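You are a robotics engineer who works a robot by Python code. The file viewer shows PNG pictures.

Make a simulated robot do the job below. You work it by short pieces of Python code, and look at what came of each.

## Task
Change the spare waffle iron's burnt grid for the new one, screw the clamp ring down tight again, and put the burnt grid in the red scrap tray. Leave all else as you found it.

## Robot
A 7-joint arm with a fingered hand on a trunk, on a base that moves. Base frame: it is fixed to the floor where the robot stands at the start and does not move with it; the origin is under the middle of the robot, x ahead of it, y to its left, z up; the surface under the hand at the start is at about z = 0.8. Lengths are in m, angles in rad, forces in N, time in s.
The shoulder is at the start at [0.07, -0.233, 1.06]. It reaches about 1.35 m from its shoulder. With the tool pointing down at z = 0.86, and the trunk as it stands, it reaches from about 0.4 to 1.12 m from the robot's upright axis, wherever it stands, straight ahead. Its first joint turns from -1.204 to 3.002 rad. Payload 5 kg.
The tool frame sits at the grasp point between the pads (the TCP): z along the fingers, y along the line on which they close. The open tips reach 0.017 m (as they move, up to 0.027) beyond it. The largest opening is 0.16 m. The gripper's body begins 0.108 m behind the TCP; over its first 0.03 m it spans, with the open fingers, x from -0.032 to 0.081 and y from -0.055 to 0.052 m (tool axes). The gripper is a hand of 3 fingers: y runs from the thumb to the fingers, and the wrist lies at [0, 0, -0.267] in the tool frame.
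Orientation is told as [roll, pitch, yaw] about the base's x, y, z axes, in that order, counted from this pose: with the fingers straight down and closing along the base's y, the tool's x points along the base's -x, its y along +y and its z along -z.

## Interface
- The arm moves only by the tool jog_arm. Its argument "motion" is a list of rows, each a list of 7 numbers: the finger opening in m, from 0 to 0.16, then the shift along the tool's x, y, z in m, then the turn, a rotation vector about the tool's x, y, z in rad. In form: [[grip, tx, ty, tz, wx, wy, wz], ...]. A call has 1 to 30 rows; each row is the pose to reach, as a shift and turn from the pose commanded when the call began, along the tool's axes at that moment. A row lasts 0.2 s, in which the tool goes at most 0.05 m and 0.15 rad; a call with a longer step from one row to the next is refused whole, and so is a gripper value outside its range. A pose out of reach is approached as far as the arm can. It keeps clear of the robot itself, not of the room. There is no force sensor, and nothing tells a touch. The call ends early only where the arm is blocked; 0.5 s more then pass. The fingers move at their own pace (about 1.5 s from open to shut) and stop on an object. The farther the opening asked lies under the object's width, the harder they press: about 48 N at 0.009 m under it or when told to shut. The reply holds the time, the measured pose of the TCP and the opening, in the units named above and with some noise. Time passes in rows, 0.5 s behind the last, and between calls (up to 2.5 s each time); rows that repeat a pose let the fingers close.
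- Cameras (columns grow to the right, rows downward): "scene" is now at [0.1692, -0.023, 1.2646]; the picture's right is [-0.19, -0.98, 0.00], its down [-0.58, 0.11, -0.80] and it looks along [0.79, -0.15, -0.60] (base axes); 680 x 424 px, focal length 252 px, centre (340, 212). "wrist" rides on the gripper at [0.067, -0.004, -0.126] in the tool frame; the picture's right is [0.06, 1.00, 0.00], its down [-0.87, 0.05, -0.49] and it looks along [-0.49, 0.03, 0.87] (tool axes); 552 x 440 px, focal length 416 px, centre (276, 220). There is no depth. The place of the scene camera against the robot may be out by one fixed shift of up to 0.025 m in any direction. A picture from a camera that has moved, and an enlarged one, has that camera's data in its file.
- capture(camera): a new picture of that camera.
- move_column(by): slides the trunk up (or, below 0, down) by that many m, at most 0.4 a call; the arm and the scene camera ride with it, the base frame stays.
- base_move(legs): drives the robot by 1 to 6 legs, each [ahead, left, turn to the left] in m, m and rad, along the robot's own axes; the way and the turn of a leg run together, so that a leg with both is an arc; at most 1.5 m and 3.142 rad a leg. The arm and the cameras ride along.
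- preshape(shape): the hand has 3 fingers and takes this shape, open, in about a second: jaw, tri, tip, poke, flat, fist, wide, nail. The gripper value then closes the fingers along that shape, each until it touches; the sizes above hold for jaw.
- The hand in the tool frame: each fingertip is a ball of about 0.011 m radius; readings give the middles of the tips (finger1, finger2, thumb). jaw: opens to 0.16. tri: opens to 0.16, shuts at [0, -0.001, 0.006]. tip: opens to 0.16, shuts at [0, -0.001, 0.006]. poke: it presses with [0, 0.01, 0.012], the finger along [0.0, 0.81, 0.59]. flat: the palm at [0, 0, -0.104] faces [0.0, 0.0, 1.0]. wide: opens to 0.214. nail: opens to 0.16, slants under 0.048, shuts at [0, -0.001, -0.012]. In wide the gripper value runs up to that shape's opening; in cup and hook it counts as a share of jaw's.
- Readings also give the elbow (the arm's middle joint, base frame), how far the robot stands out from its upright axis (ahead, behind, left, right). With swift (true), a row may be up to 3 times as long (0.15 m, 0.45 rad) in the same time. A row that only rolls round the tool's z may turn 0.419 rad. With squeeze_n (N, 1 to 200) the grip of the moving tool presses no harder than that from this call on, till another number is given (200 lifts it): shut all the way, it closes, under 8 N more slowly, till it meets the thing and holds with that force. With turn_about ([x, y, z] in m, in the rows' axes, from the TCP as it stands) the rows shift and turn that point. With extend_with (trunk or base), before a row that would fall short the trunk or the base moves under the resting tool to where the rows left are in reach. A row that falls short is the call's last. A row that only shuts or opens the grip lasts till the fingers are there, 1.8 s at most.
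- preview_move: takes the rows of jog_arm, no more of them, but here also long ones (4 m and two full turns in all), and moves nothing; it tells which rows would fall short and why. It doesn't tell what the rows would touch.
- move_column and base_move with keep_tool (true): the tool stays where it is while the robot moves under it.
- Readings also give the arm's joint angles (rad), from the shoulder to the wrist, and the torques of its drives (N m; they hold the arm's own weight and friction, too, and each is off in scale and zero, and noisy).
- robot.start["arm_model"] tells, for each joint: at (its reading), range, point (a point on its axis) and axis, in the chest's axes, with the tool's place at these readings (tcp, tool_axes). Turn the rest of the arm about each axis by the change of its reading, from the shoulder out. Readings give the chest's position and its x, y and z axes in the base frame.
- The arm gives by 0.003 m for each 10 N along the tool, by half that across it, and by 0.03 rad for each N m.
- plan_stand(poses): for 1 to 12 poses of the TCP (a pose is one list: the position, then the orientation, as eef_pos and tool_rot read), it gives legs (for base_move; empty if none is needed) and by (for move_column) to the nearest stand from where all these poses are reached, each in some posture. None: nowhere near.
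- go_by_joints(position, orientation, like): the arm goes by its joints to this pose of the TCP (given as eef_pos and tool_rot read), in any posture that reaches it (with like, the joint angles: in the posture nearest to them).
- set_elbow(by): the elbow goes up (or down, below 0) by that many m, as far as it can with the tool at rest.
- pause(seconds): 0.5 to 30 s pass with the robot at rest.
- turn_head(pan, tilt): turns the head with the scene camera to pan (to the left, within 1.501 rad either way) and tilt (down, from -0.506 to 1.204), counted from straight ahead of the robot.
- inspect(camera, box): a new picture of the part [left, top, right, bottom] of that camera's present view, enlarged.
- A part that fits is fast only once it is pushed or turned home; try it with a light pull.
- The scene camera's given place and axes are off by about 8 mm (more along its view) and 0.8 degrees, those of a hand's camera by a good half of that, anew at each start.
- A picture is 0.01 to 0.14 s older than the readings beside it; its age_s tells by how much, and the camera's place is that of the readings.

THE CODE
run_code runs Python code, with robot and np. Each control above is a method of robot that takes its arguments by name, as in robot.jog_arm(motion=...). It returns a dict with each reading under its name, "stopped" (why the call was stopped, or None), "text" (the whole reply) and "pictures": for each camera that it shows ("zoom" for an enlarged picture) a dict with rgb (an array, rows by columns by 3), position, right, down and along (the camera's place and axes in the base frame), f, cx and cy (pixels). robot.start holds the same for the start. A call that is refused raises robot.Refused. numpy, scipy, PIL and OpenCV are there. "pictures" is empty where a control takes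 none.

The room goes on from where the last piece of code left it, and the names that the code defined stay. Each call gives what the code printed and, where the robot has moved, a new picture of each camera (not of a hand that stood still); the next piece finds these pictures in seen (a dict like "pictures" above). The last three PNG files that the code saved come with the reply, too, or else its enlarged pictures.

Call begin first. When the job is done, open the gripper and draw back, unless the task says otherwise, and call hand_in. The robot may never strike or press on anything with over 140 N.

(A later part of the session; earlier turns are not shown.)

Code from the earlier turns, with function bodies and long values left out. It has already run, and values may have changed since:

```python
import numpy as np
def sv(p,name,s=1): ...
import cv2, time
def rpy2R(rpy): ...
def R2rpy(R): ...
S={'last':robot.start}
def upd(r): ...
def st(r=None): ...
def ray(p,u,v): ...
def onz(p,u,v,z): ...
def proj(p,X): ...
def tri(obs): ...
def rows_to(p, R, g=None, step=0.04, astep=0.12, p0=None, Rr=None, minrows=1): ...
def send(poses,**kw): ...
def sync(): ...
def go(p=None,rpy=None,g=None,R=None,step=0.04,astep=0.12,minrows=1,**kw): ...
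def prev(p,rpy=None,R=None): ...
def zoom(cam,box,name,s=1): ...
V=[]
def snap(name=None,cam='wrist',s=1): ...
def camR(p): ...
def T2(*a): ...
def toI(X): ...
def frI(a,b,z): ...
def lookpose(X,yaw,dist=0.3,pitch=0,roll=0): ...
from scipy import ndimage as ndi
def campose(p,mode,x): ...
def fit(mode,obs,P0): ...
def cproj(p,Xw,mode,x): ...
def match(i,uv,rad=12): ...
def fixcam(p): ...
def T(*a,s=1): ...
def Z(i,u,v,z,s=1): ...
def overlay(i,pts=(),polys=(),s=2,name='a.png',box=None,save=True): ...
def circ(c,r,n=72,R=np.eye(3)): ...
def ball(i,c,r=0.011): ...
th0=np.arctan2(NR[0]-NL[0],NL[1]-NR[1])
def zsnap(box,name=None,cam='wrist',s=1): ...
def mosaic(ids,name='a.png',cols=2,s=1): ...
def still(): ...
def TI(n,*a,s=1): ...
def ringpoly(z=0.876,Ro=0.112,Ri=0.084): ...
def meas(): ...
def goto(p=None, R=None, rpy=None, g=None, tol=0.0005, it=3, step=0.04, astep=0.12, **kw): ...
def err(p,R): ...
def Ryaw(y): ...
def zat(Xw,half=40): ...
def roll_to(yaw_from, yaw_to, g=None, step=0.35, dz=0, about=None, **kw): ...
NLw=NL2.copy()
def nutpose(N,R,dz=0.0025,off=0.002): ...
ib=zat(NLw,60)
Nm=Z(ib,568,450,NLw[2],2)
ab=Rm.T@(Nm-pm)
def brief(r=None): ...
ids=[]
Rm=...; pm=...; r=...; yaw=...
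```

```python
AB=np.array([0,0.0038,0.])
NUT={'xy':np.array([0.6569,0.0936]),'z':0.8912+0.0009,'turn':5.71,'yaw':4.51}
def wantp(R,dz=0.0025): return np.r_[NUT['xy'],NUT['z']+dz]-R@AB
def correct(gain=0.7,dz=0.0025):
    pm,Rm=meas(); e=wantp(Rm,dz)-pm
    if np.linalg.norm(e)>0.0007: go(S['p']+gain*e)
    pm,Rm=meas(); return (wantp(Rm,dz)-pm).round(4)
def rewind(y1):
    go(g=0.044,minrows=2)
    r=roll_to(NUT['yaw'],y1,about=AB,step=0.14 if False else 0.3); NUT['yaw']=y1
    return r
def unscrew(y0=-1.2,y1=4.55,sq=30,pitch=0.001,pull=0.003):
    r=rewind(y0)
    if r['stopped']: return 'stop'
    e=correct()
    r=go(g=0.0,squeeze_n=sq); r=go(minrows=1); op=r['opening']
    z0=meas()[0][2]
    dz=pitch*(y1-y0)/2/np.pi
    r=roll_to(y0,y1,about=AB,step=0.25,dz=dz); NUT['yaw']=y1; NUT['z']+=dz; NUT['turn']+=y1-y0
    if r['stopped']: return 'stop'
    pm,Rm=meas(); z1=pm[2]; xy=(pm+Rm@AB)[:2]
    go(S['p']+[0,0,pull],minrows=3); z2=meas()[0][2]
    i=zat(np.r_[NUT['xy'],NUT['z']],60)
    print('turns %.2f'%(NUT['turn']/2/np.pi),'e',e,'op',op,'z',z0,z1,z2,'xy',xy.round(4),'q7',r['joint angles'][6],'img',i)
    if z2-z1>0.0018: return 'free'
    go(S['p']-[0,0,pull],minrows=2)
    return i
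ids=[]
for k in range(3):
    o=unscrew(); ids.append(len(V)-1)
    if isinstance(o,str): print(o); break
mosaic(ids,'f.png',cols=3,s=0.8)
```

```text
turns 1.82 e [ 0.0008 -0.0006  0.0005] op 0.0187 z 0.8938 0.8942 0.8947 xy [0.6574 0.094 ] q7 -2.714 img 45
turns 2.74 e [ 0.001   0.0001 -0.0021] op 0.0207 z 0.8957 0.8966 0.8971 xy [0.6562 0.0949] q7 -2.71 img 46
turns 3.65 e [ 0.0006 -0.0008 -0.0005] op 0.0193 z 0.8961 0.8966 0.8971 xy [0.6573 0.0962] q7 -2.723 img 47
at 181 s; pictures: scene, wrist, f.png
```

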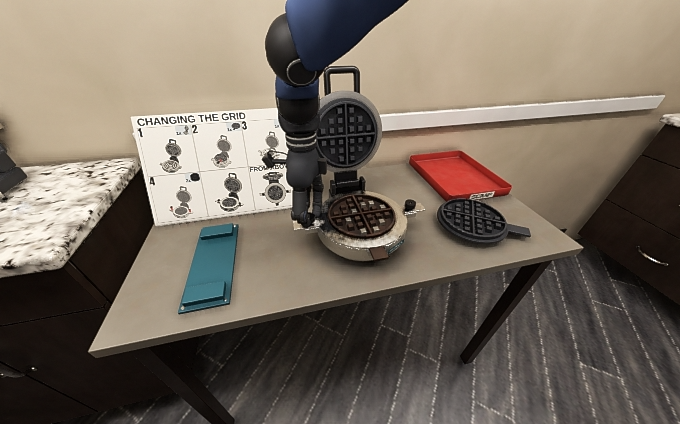

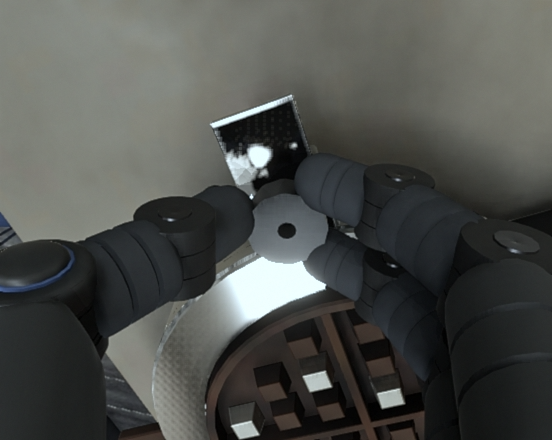

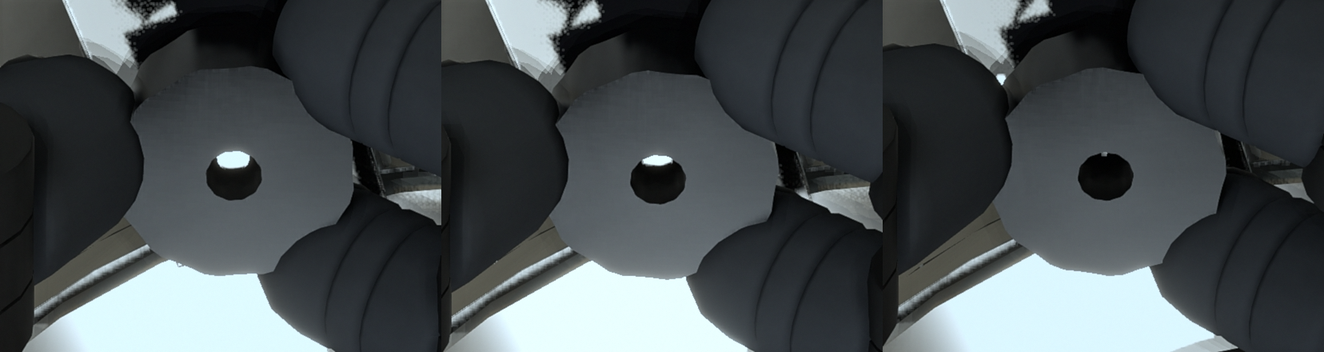

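```python
def hole(i,guess=None):
    p=V[i]; g=cv2.GaussianBlur(p['rgb'].astype(np.float32).mean(2),(0,0),1.5)
    u0,v0=proj(fixcam(p),np.r_[NUT['xy'],NUT['z']]) if guess is None else guess
    o=fixcam(p)['position']; 
    # ring template: edge strength along the projected hole outline
    best=None; t=np.linspace(0,2*np.pi,48,endpoint=False)
    Xc=onz(fixcam(p),u0,v0,NUT['z'])
    cin=proj(fixcam(p),circ(Xc,0.0029,48))-[u0,v0]; cout=proj(fixcam(p),circ(Xc,0.0040,48))-[u0,v0]
    lg=np.log(g+8)
    for du in np.arange(-45,46,1.):
        for dv in np.arange(-45,46,1.):
            a=ndi.map_coordinates(lg,[cin[:,1]+v0+dv-.5,cin[:,0]+u0+du-.5],order=1); b=ndi.map_coordinates(lg,[cout[:,1]+v0+dv-.5,cout[:,0]+u0+du-.5],order=1)
            sc=np.clip(b-a,-0.05,0.5).mean()
            if best is None or sc>best[0]: best=(sc,u0+du,v0+dv)
    return best[1:],best[0]
def nutfix(ids,update=True):
    hs=[hole(i) for i in ids]
    Xw,res=T(*[(i,)+tuple(h[0]) for i,h in zip(ids,hs)])
    print('nut',Xw,'pred',NUT['xy'],round(NUT['z'],4),'res',np.abs(res).max(),'sc',[round(float(h[1]),2) for h in hs])
    if update: NUT['xy']=Xw[:2].copy(); NUT['z']=float(Xw[2])
    return Xw
def Nw(): return np.r_[NUT['xy'],NUT['z']]
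go(g=0.044,minrows=2); i1=zat(Nw(),60)
roll_to(NUT['yaw'],2.5,about=AB,step=0.3); NUT['yaw']=2.5; i2=zat(Nw(),60)
roll_to(NUT['yaw'],0.4,about=AB,step=0.3); NUT['yaw']=0.4; i3=zat(Nw(),60)
nutfix([i1,i2,i3],False)
c=zsnap([280,195,340,235],cam='scene')
mosaic([i1,i2,i3,c],'f.png')
```

```text
nut [0.6561 0.0936 0.8951] pred [0.6569 0.0936] 0.8948 res 7.8 sc [0.5, 0.5, 0.5]
at 186 s; pictures: scene, wrist, f.png
```

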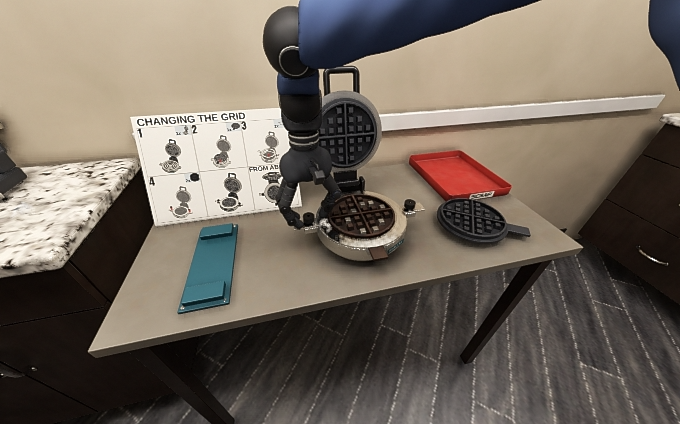

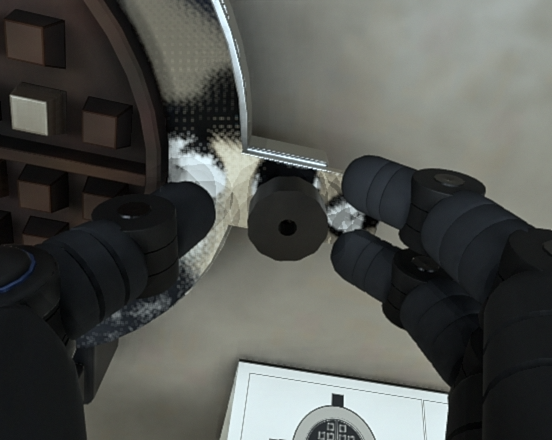

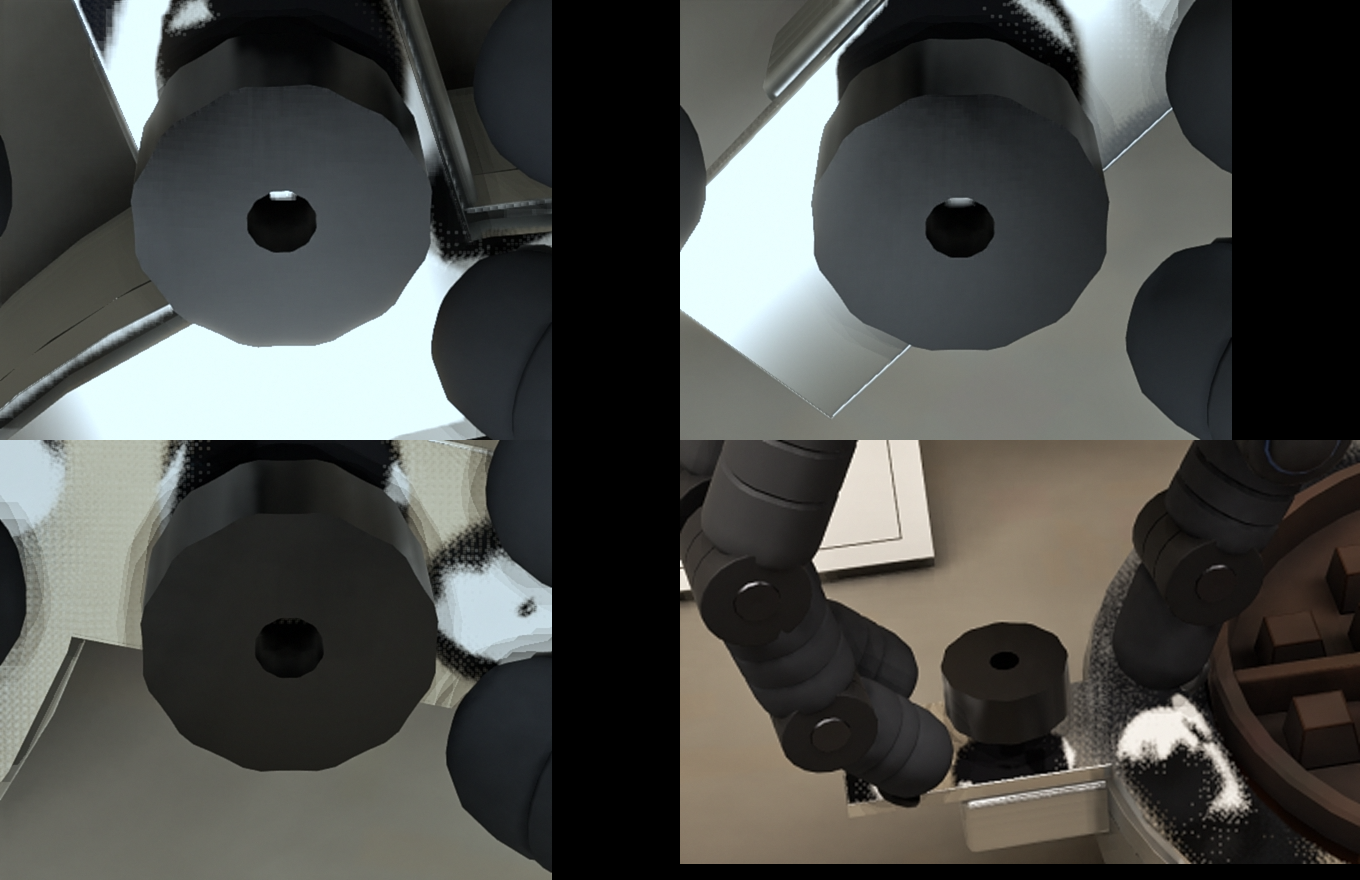

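```python
NUT['xy']=np.array([0.6564,0.0936]); NUT['z']=0.8950
def recentre(gain=0.8):
    pm,Rm=meas(); e=np.r_[NUT['xy']-(pm+Rm@AB)[:2],0]
    if np.linalg.norm(e)>0.0008: go(S['p']+gain*e)
def unscrew(y0=-1.2,y1=4.55,sq=30,pitch=0.001,pull=0.004):
    r=rewind(y0)
    if r['stopped']: return 'stop'
    e=correct()
    r=go(g=0.0,squeeze_n=sq); r=go(minrows=1); op=r['opening']
    z0=meas()[0][2]
    ys=np.linspace(y0,y1,4)
    for a,b in zip(ys[:-1],ys[1:]):
        dz=pitch*(b-a)/2/np.pi
        r=roll_to(a,b,about=AB,step=0.25,dz=dz); NUT['yaw']=b; NUT['z']+=dz; NUT['turn']+=b-a
        if r['stopped']: return 'stop'
        recentre()
    pm,Rm=meas(); z1=pm[2]; xy=(pm+Rm@AB)[:2]
    i0=zat(Nw(),60)
    go(S['p']+[0,0,pull],minrows=3); z2=meas()[0][2]
    i=zat(Nw(),60)
    h0,h1=[onz(fixcam(V[k]),*hole(k)[0],NUT['z']) for k in (i0,i)]
    print('turns %.2f'%(NUT['turn']/2/np.pi),'e',e,'op',op,'z',z0,z1,z2,'xy',xy.round(4),'q7',r['joint angles'][6],'img',i,'hole',h0[:2].round(4),h1[:2].round(4))
    if z2-z1>0.002: return 'free'
    go(S['p']-[0,0,pull],minrows=2)
    return i
ids=[]
for k in range(3):
    o=unscrew(); ids.append(len(V)-1)
    if isinstance(o,str): print(o); break
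mosaic(ids,'f.png',cols=3,s=0.8)
```

```text
turns 4.57 e [ 0.0022  0.0007 -0.0012] op 0.0196 z 0.8982 0.8985 0.9039 xy [0.6566 0.095 ] q7 -2.721 img 53 hole [0.6575 0.0949] [0.6572 0.0916]
free
at 199 s; pictures: scene, wrist, f.png
```

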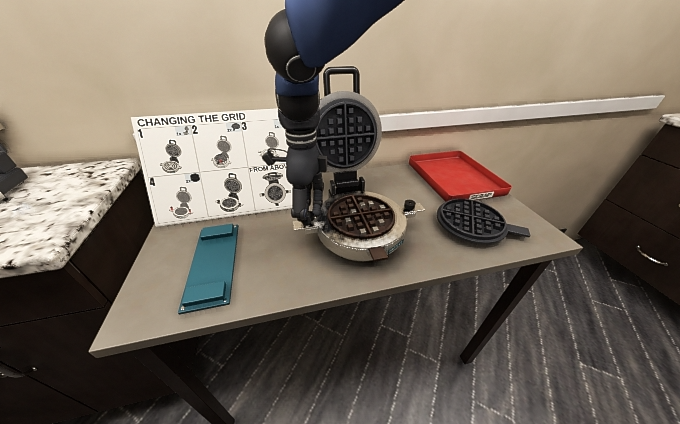

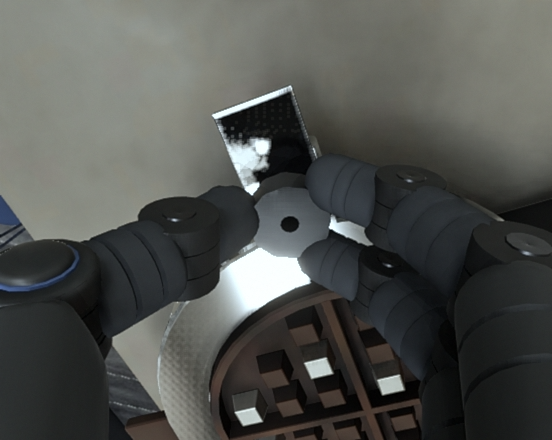

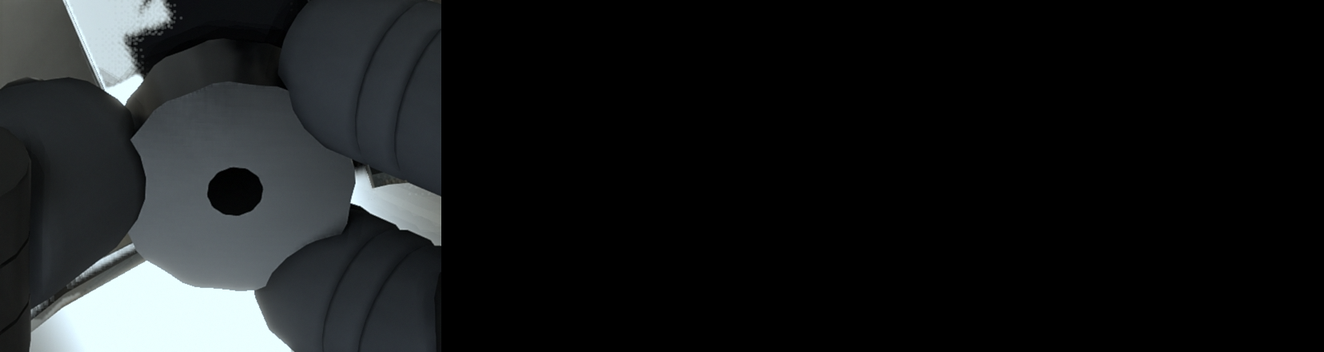

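```python
go(S['p']+[0,0,0.012],step=0.003); brief()
go(S['p']+[0,0,0.04],step=0.01); brief()
roll_to(NUT['yaw'],th0,step=0.3); brief()
i=snap()
c=zsnap([280,195,340,235],'e.png',cam='scene',s=1.5)
```

```text
t 199.9 pos [0.6529, 0.0955, 0.9141] rot [-0.008, 0.003, -1.731] op 0.0188 q7 -2.719 tq [28.2, 2.64, 10.15, -19.58, -0.31, -0.55, -0.1] 
t 201.3 pos [0.6529, 0.0949, 0.9554] rot [-0.008, 0.003, -1.731] op 0.0188 q7 -2.733 tq [27.58, 2.5, 9.36, -20.59, -0.28, -0.74, -0.07] 
t 204.9 pos [0.652, 0.0965, 0.9557] rot [0.004, 0.005, 0.255] op 0.019 q7 1.4 tq [31.67, -0.78, 17.45, -16.0, 0.14, -0.66, 0.04]
at 205 s; pictures: scene, wrist, e.png
```

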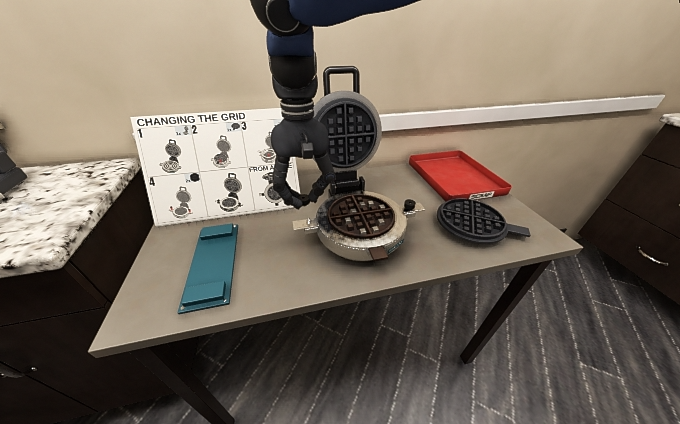

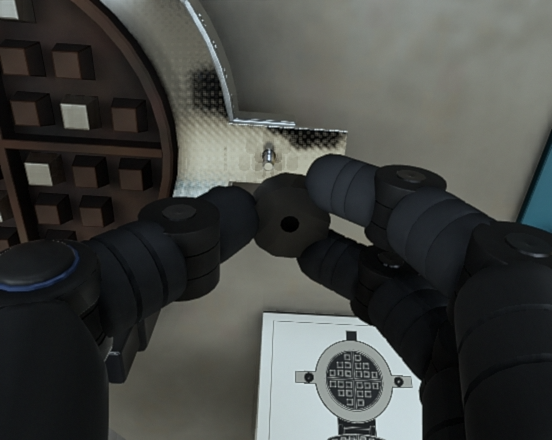

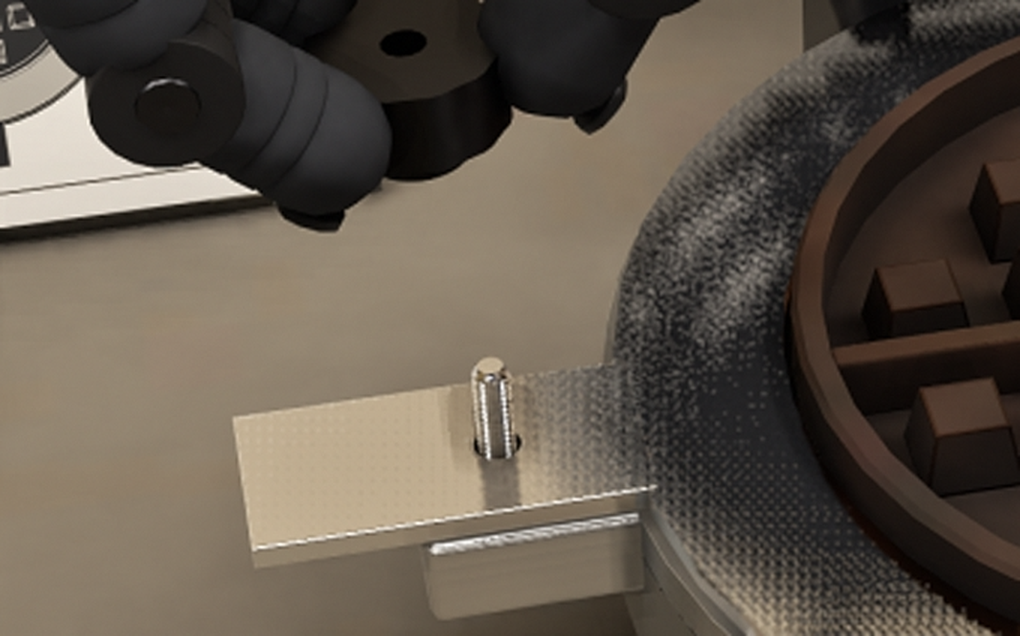

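```python
iS1=zat(np.array([0.6564,0.0936,0.882]),35)
R=Ryaw(th0)
PN1=frI(-0.11,0.205,0.85)
goto(PN1+[0,0,0.10],R,it=1); goto(PN1,R,it=1,step=0.025); brief()
sync(); go(S['p']+[0,0,-0.016],step=0.005); brief()
def touchdown(n=8,d=0.0015,lag=0.0028):
    z0=meas()[0][2]; c0=S['p'][2]
    for k in range(n):
        go(S['p']+[0,0,-d]); z=meas()[0][2]; l=(z-z0)-(S['p'][2]-c0)
        print('   z %.4f lag %.4f'%(z,l),S['last']['joint torques'][:4])
        if l>lag: return True
    return False
print(touchdown(10))
sv(V[iS1],'e.png',1.5)
```

```text
t 207.7 pos [0.5353, 0.136, 0.8477] rot [-0.001, 0.006, 0.237] op 0.019 q7 1.726 tq [30.18, -0.26, 16.82, -11.73, -0.2, -0.6, 0.02] 
t 208.9 pos [0.5361, 0.1358, 0.8329] rot [-0.001, 0.004, 0.238] op 0.019 q7 1.728 tq [30.6, 0.05, 17.22, -11.16, -0.15, -0.86, 0.02] 
   z 0.8293 lag -0.0021 [30.18, 0.0, 17.15, -10.96]
   z 0.8291 lag -0.0008 [30.7, -0.01, 16.17, -11.35]
   z 0.8282 lag -0.0002 [30.81, -0.45, 16.83, -10.65]
   z 0.8271 lag 0.0002 [31.34, -0.01, 16.45, -10.79]
   z 0.8234 lag -0.0020 [30.1, -0.56, 16.82, -10.66]
   z 0.8228 lag -0.0011 [31.4, -0.66, 17.27, -11.13]
   z 0.8223 lag -0.0001 [31.02, -0.59, 16.71, -11.24]
   z 0.8212 lag 0.0003 [29.74, -0.02, 17.22, -11.07]
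   z 0.8193 lag -0.0001 [30.12, -1.27, 16.36, -8.93]
   z 0.8189 lag 0.0010 [29.54, -2.37, 14.8, -11.33]
False
at 214 s; pictures: scene, wrist, e.png
```

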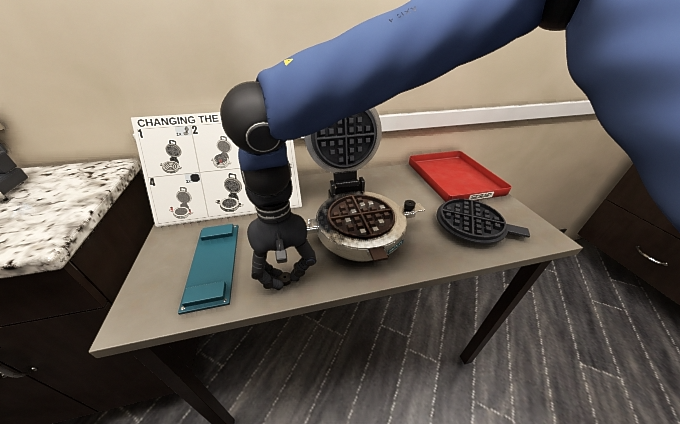

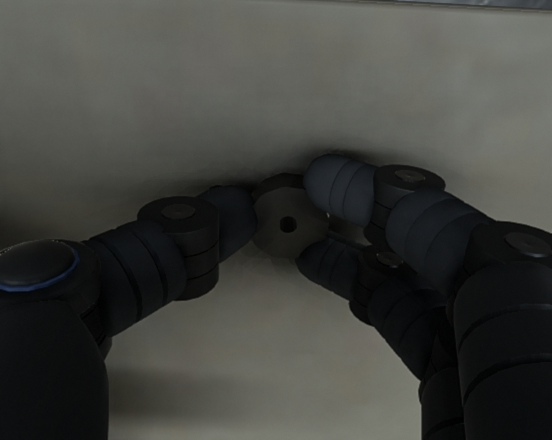

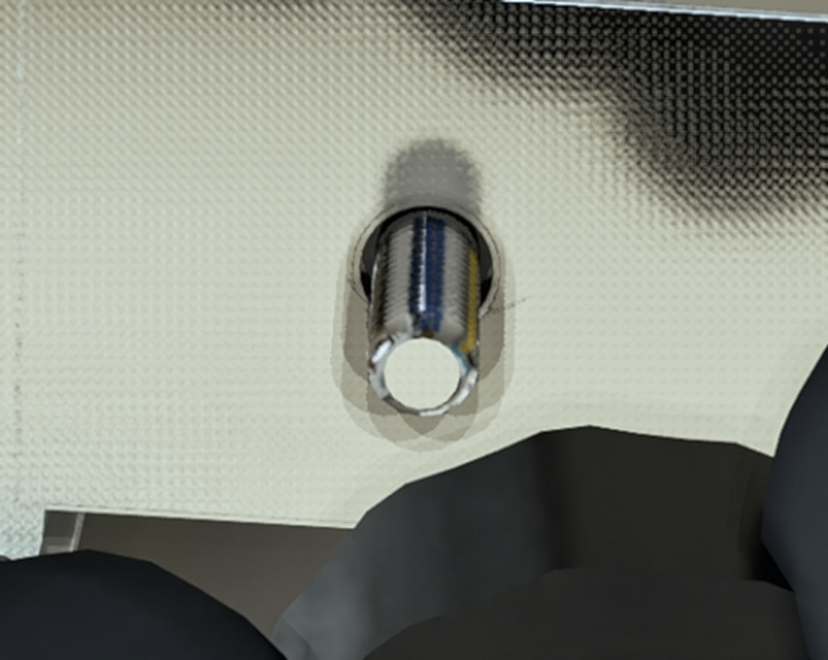

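```python
touchdown(1); brief()
go(S['p']+[0,0,0.002]); brief()
pm,Rm=meas(); N1=pm+Rm@AB; print(N1)
go(g=0.046,minrows=2); a=snap()
go(S['p']+[0,0,0.03],step=0.01); b=snap()
c=zsnap([240,255,320,305],cam='scene')
mosaic([a,b,c],'f.png')
```

```text
z 0.8181 lag 0.0007 [27.51, -0.61, 12.9, -11.17]
t 214.6 pos [0.5336, 0.1354, 0.8181] rot [0.001, 0.004, 0.238] op 0.0189 q7 1.73 tq [27.51, -0.61, 12.9, -11.17, -0.35, -1.06, -0.04] 
t 215.0 pos [0.5335, 0.1355, 0.8183] rot [0.001, 0.004, 0.238] op 0.0189 q7 1.73 tq [28.78, -1.88, 13.89, -8.94, -0.06, -0.96, -0.05] 
[0.53260413 0.13919289 0.8183038 ]
at 218 s; pictures: scene, wrist, f.png
```

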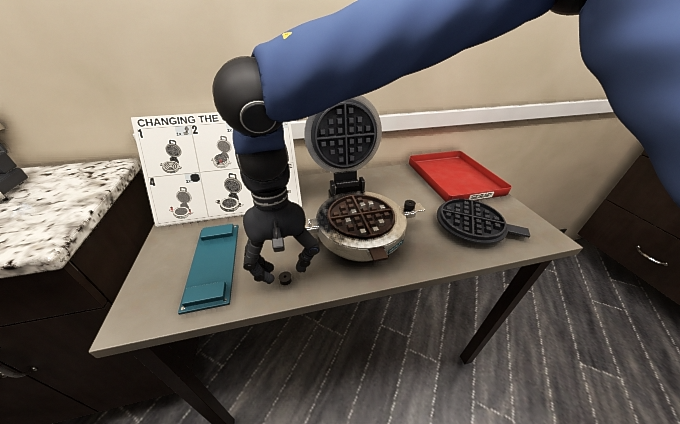

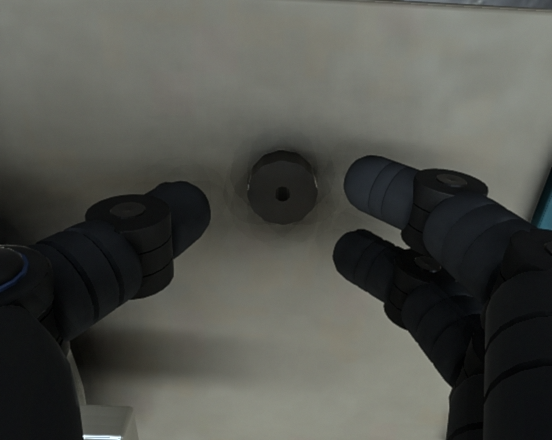

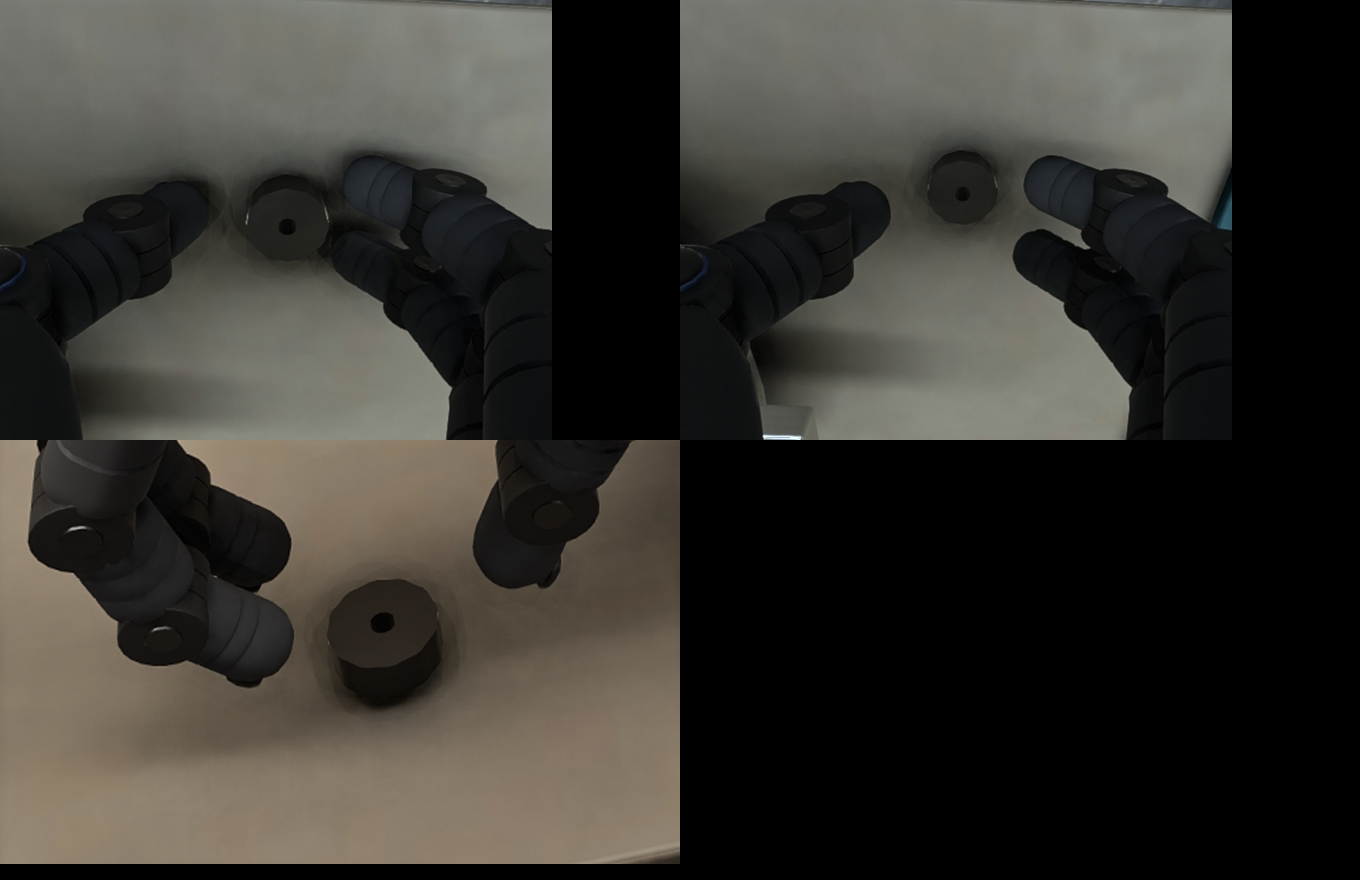

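```python
go(S['p']+[0,0,0.11])
NUT={'xy':np.array([0.7238,-0.1722]),'z':0.8912,'turn':0,'yaw':th0}
R=Ryaw(th0)
goto(wantp(R,0.07),R,it=1); goto(wantp(R,0.03),R,it=2,step=0.02); st()
sync()
roll_to(th0,4.1,about=AB,step=0.3); st(); ids=[zat(Nw(),50)]
roll_to(4.1,2.2,about=AB,step=0.3); st(); ids.append(zat(Nw(),50))
roll_to(2.2,0.3,about=AB,step=0.3); st(); ids.append(zat(Nw(),50))
roll_to(0.3,-1.5,about=AB,step=0.3); st(); ids.append(zat(Nw(),50)); NUT['yaw']=-1.5
nutfix(ids); mosaic(ids,'f.png',cols=4,s=0.6)
```

```text
t 223.6 pos [0.7245, -0.1743, 0.9224] rot [0.009, -0.001, 0.242] open 0.0469 stop None 
  q [2.231, 0.578, -2.128, 1.918, -1.225, 0.452, 1.026] tq [30.44, -12.49, 17.81, -14.18, 0.05, -0.68, 0.06] elbow [0.4655, -0.5129, 1.3908]
t 226.5 pos [0.7187, -0.1677, 0.9224] rot [-0.005, 0.006, -2.183] open 0.0469 stop None 
  q [2.297, 0.534, -2.231, 1.943, -1.114, 0.478, -2.786] tq [30.19, -10.36, 15.82, -15.69, -0.33, -0.71, -0.19] elbow [0.4588, -0.4962, 1.4227]
t 228.5 pos [0.7247, -0.1669, 0.9233] rot [-0.006, -0.005, 2.19] open 0.0469 stop None 
  q [2.185, 0.585, -2.059, 1.913, -1.278, 0.426, -0.925] tq [31.22, -10.55, 17.86, -12.98, -0.24, -0.69, -0.04] elbow [0.4794, -0.5184, 1.3717]
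t 230.3 pos [0.7231, -0.1742, 0.9222] rot [0.007, -0.005, 0.295] open 0.0469 stop None 
  q [2.215, 0.585, -2.107, 1.92, -1.241, 0.438, 0.972] tq [30.95, -10.58, 17.97, -14.77, -0.17, -0.52, 0.04] elbow [0.4708, -0.5146, 1.3834]
t 231.9 pos [0.7177, -0.1724, 0.9222] rot [0.001, 0.004, -1.505] open 0.0469 stop None 
  q [2.199, 0.592, -2.077, 1.932, -1.267, 0.426, 2.78] tq [31.65, -10.83, 18.49, -14.18, -0.1, -0.72, -0.12] elbow [0.4718, -0.524, 1.3798]
nut [ 0.725  -0.1694  0.8899] pred [ 0.7238 -0.1722] 0.8912 res 4.6 sc [0.34, 0.38, 0.41, 0.43]
at 232 s; pictures: scene, wrist, f.png
```

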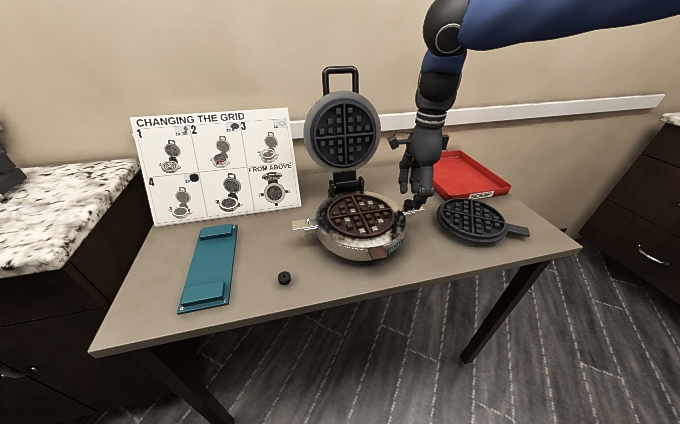

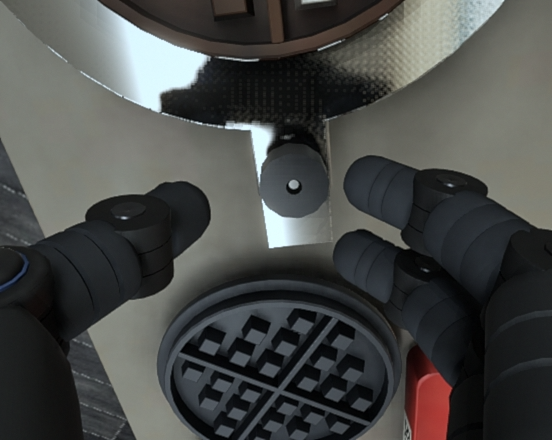

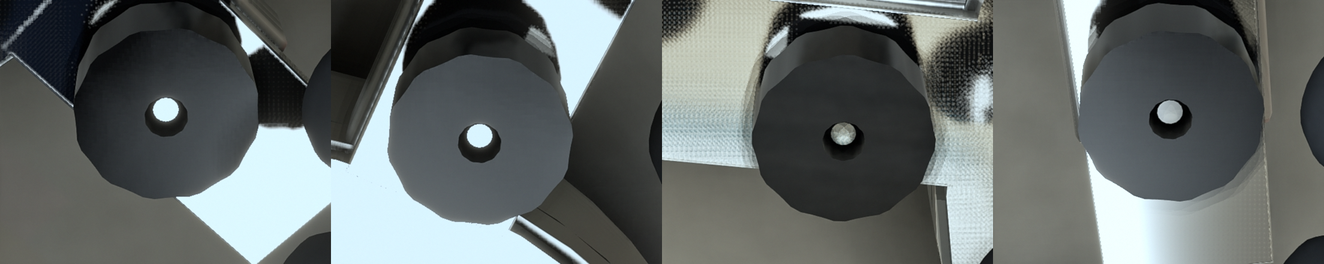

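```python
NRw=Nw().copy()
pm,Rm=meas(); go(S['p']+(wantp(Rm)-pm),step=0.008); print(correct())
r=go(g=0.0,squeeze_n=45); r=go(minrows=2); brief(); print(r['fingertips'])
ids=[zat(Nw(),60)]
for k in range(4):
    r=roll_to(NUT['yaw'],NUT['yaw']+0.05,about=AB); NUT['yaw']+=0.05; NUT['turn']+=0.05; brief()
ids.append(zat(Nw(),60))
ys=np.linspace(NUT['yaw'],4.2,4)
for a,b in zip(ys[:-1],ys[1:]):
    dz=0.001*(b-a)/2/np.pi
    r=roll_to(a,b,about=AB,step=0.25,dz=dz); NUT['yaw']=b; NUT['z']+=dz; NUT['turn']+=b-a; brief()
    if r['stopped']: break
    recentre()
ids.append(zat(Nw(),60))
if not r['stopped']:
  for k in range(4):
    o=unscrew(-1.55,4.2); ids.append(len(V)-1)
    if isinstance(o,str): print(o); break
mosaic(ids,'f.png',cols=4,s=0.6)
```

```text
[ 0.001  -0.0013 -0.0019]
t 236.3 pos [0.7217, -0.1697, 0.8927] rot [0.003, 0.0, -1.501] op 0.0176 q7 2.787 tq [34.41, -10.62, 20.84, -15.53, -0.44, -0.76, 0.04] 
[[0.0148, 0.017, 0.0058], [-0.0148, 0.0183, 0.0062], [0.0, -0.0181, 0.0024]]
t 236.9 pos [0.7216, -0.1698, 0.8927] rot [0.006, 0.002, -1.456] op 0.0176 q7 2.747 tq [35.74, -10.03, 21.75, -15.82, 0.09, -0.39, -0.11] 
t 237.5 pos [0.7218, -0.1699, 0.8927] rot [0.002, 0.003, -1.405] op 0.0175 q7 2.693 tq [35.63, -11.8, 23.01, -15.97, 1.15, -0.71, -0.04] 
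t 238.0 pos [0.7217, -0.1701, 0.8928] rot [0.004, 0.004, -1.351] op 0.0175 q7 2.642 tq [35.42, -11.34, 22.44, -15.74, 0.74, -0.7, 0.03] 
t 238.4 pos [0.7216, -0.1702, 0.8928] rot [0.008, 0.003, -1.309] op 0.0175 q7 2.602 tq [36.16, -11.45, 24.01, -12.68, 1.28, -0.13, -0.04] 
t 240.3 pos [0.7254, -0.1727, 0.893] rot [0.005, -0.007, 0.534] op 0.017 q7 0.768 tq [32.23, -11.16, 18.35, -14.1, 0.04, -0.38, -0.03] 
t 242.7 pos [0.7283, -0.1679, 0.8942] rot [-0.001, -0.005, 2.363] op 0.0169 q7 -1.065 tq [34.81, -11.37, 22.12, -16.45, 1.9, -0.81, 0.01] 
t 245.0 pos [0.7227, -0.1661, 0.8939] rot [0.005, -0.001, -2.088] op 0.0171 q7 -2.871 tq [34.7, -11.36, 22.5, -15.31, 2.3, -0.17, 0.07] 
turns 1.82 e [ 0.0006 -0.0018  0.0007] op 0.0188 z 0.893 0.8919 0.8944 xy [ 0.7248 -0.1683] q7 -2.882 img 68 hole [ 0.7257 -0.1694] [ 0.7247 -0.1722]
free
at 262 s; pictures: scene, wrist, f.png
```

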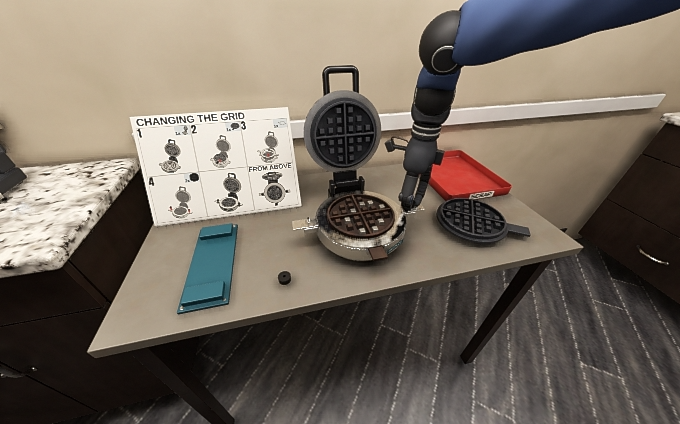

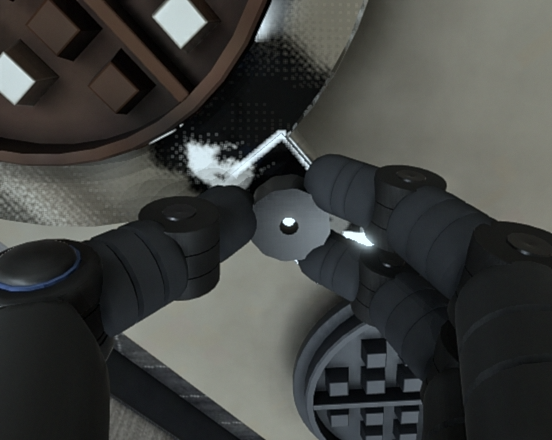

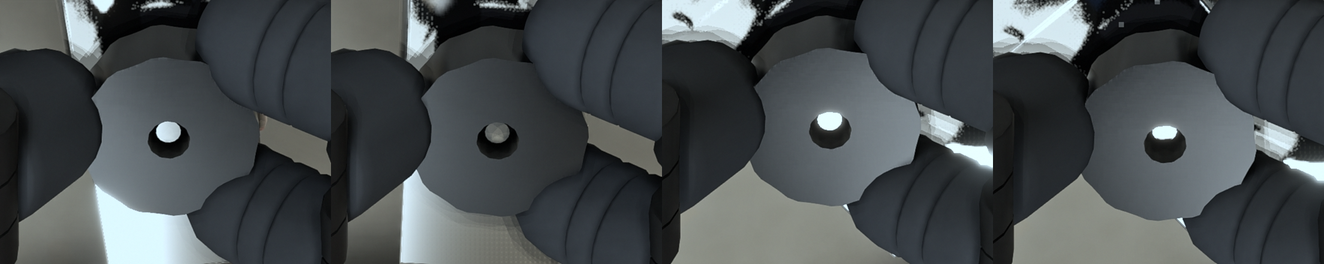

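```python
a=zsnap([280,180,440,280],cam='scene'); w1=snap()
go(S['p']-[0,0,0.004],minrows=2); brief()
go(g=0.044,minrows=2); brief()
b=zsnap([280,180,440,280],cam='scene'); w2=snap()
d=np.abs(V[a]['rgb'].astype(int)-V[b]['rgb'].astype(int)).clip(0,63).astype(np.uint8)*4
mosaic([a,b,d,67],'f.png')
i1=zat(Nw(),60)
roll_to(NUT['yaw'],2.2,about=AB,step=0.3); NUT['yaw']=2.2; i2=zat(Nw(),60)
roll_to(NUT['yaw'],0.25,about=AB,step=0.3); NUT['yaw']=0.25; i3=zat(Nw(),60)
nutfix([i1,i2,i3],False)
```

```text
t 262.9 pos [0.7214, -0.1671, 0.8937] rot [-0.002, 0.01, -2.083] op 0.0189 q7 -2.883 tq [32.3, -9.98, 15.02, -17.23, -2.02, -1.25, -0.07] 
t 264.3 pos [0.7213, -0.1686, 0.8943] rot [-0.001, 0.007, -2.085] op 0.0457 q7 -2.885 tq [31.7, -11.04, 16.2, -15.22, -0.2, -0.61, -0.12] 
nut [ 0.724  -0.1697  0.8931] pred [ 0.725  -0.1694] 0.8917 res 9.0 sc [0.37, 0.37, 0.35]
at 268 s; pictures: scene, wrist, f.png
```

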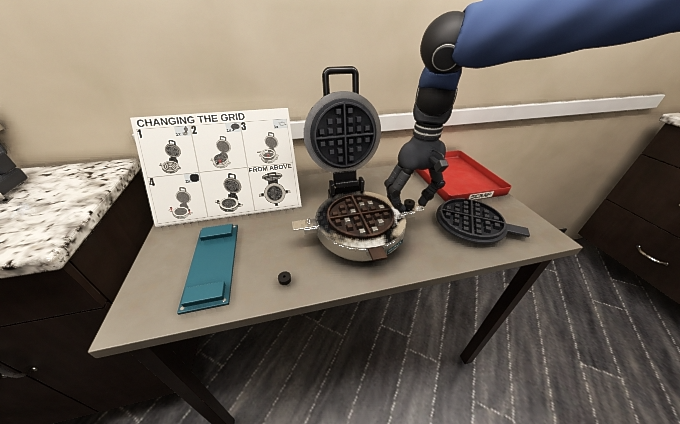

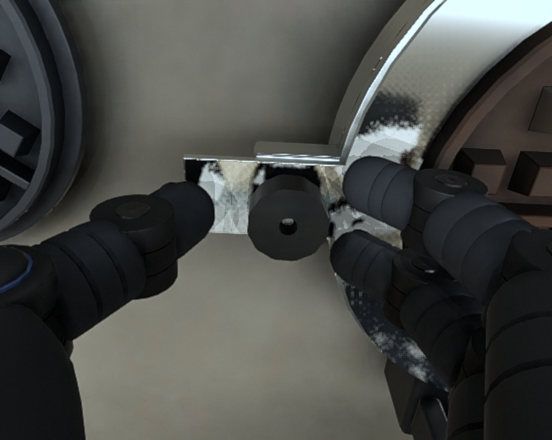

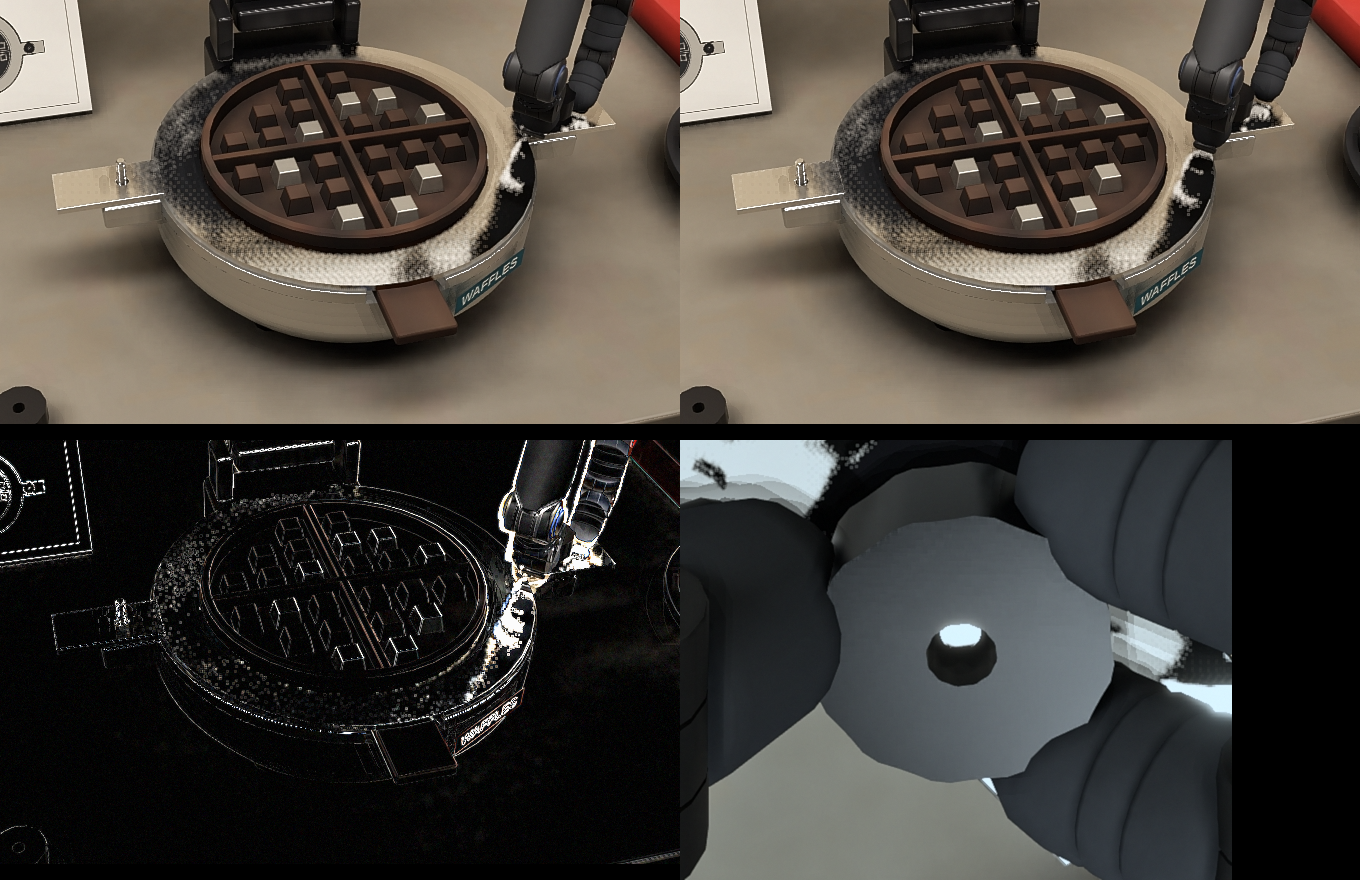

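```python
NUT['xy']=np.array([0.7245,-0.1695]); NUT['z']=0.8924
ids=[]
for k in range(3):
    o=unscrew(-1.55,4.2,pull=0.004 if k==2 else 0.0); ids.append(len(V)-1)
    if o=='stop': print(o); break
print(o)
c=zsnap([380,180,440,220],cam='scene')
mosaic(ids+[c],'f.png',cols=2,s=0.8)
```

```text
turns 2.74 e [-0.0008 -0.0005 -0.0012] op 0.019 z 0.8941 0.8955 0.8954 xy [ 0.7244 -0.1687] q7 -2.871 img 77 hole [ 0.7253 -0.1703] [ 0.7254 -0.1702]
turns 3.65 e [ 0.0014 -0.0011  0.0007] op 0.0195 z 0.8937 0.8967 0.8967 xy [ 0.7248 -0.169 ] q7 -2.883 img 79 hole [ 0.7248 -0.1704] [ 0.7248 -0.1704]
turns 4.57 e [ 0.0013  0.     -0.0009] op 0.0163 z 0.8973 0.8975 0.9028 xy [ 0.7236 -0.1691] q7 -2.878 img 81 hole [ 0.7239 -0.1694] [ 0.722  -0.1735]
free
at 314 s; pictures: scene, wrist, f.png
```

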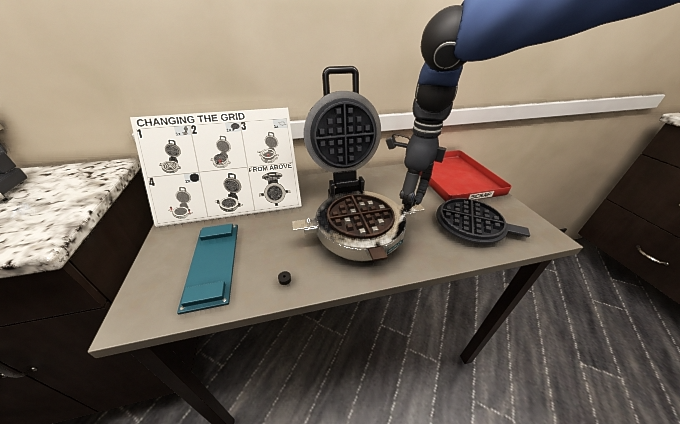

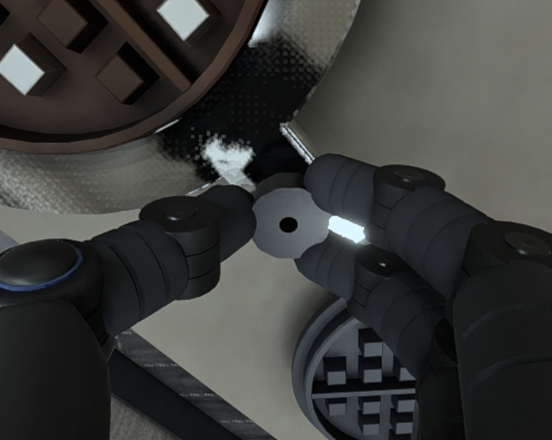

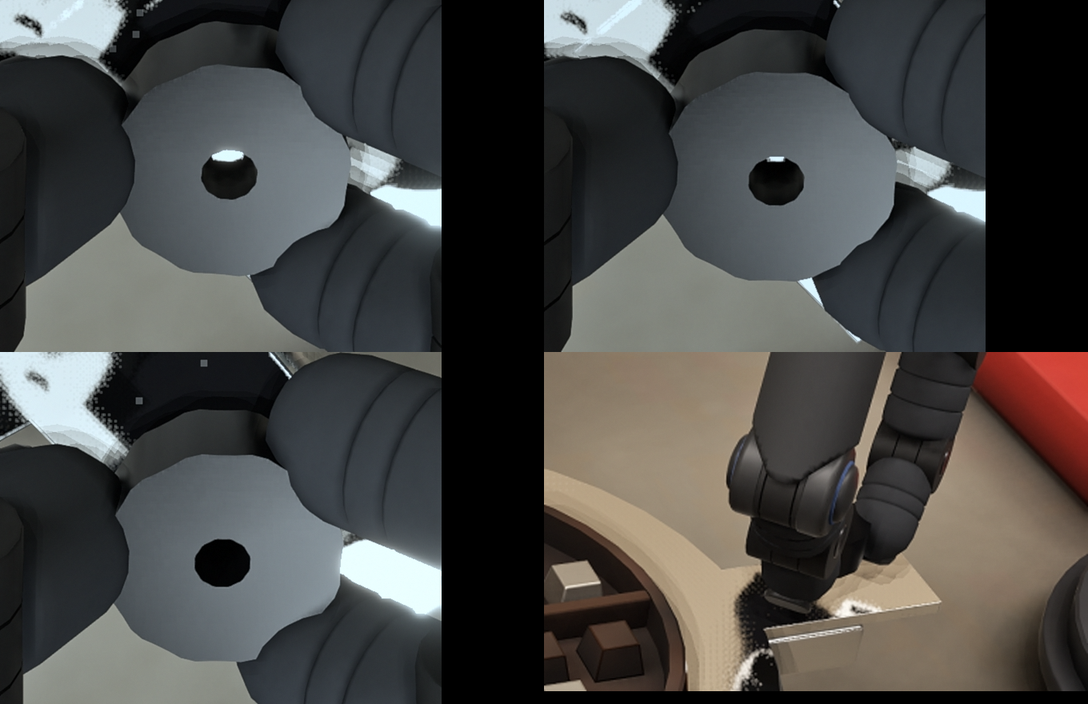

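```python
go(S['p']+[0,0,0.005],step=0.002); brief()
z1=meas()[0][2]
assert z1>0.905
go(S['p']+[0,0,0.008],step=0.003); brief()
go(S['p']+[0,0,0.04],step=0.01); brief()
roll_to(NUT['yaw'],th0,step=0.3); brief()
iS2=zat(np.array([0.7245,-0.1695,0.882]),35); iS2w=snap()
c=zsnap([380,180,440,220],cam='scene')
R=Ryaw(th0)
PN2=frI(0.085,0.215,0.84)
goto(frI(-0.02,-0.137,0.99),R,it=1); goto(frI(-0.02,0.215,0.99),R,it=1); goto(PN2+[0,0,0.08],R,it=1); goto(PN2,R,it=1,step=0.02); brief()
sync(); pm=meas()[0]; go(S['p']+[0,0,0.824-pm[2]],step=0.005); brief()
mosaic([iS2,c],'f.png')
```

```text
t 314.4 pos [0.7205, -0.1689, 0.9061] rot [-0.001, 0.01, -2.083] op 0.0163 q7 -2.883 tq [30.62, -9.78, 15.13, -15.83, -2.09, -0.69, 0.03] 
t 315.3 pos [0.7213, -0.1714, 0.9142] rot [-0.001, 0.009, -2.088] op 0.0163 q7 -2.885 tq [31.04, -10.39, 16.71, -16.08, -0.37, -0.57, 0.05] 
t 316.6 pos [0.7223, -0.1706, 0.9564] rot [-0.001, 0.009, -2.088] op 0.0163 q7 -2.902 tq [29.65, -11.61, 16.22, -16.74, -0.22, -0.63, -0.07] 
t 319.9 pos [0.7213, -0.1677, 0.953] rot [0.003, -0.004, 0.241] op 0.0163 q7 1.018 tq [30.09, -10.86, 17.96, -14.7, -0.11, -0.86, -0.07] 
t 325.5 pos [0.7234, 0.1937, 0.8377] rot [0.0, -0.004, 0.242] op 0.0163 q7 1.384 tq [35.09, 2.42, 16.06, -14.94, -0.02, -0.9, -0.11] 
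t 326.5 pos [0.7242, 0.193, 0.8235] rot [0.0, -0.004, 0.242] op 0.0163 q7 1.389 tq [35.4, 2.64, 16.68, -14.98, -0.28, -0.66, -0.08]
at 326 s; pictures: scene, wrist, f.png
```

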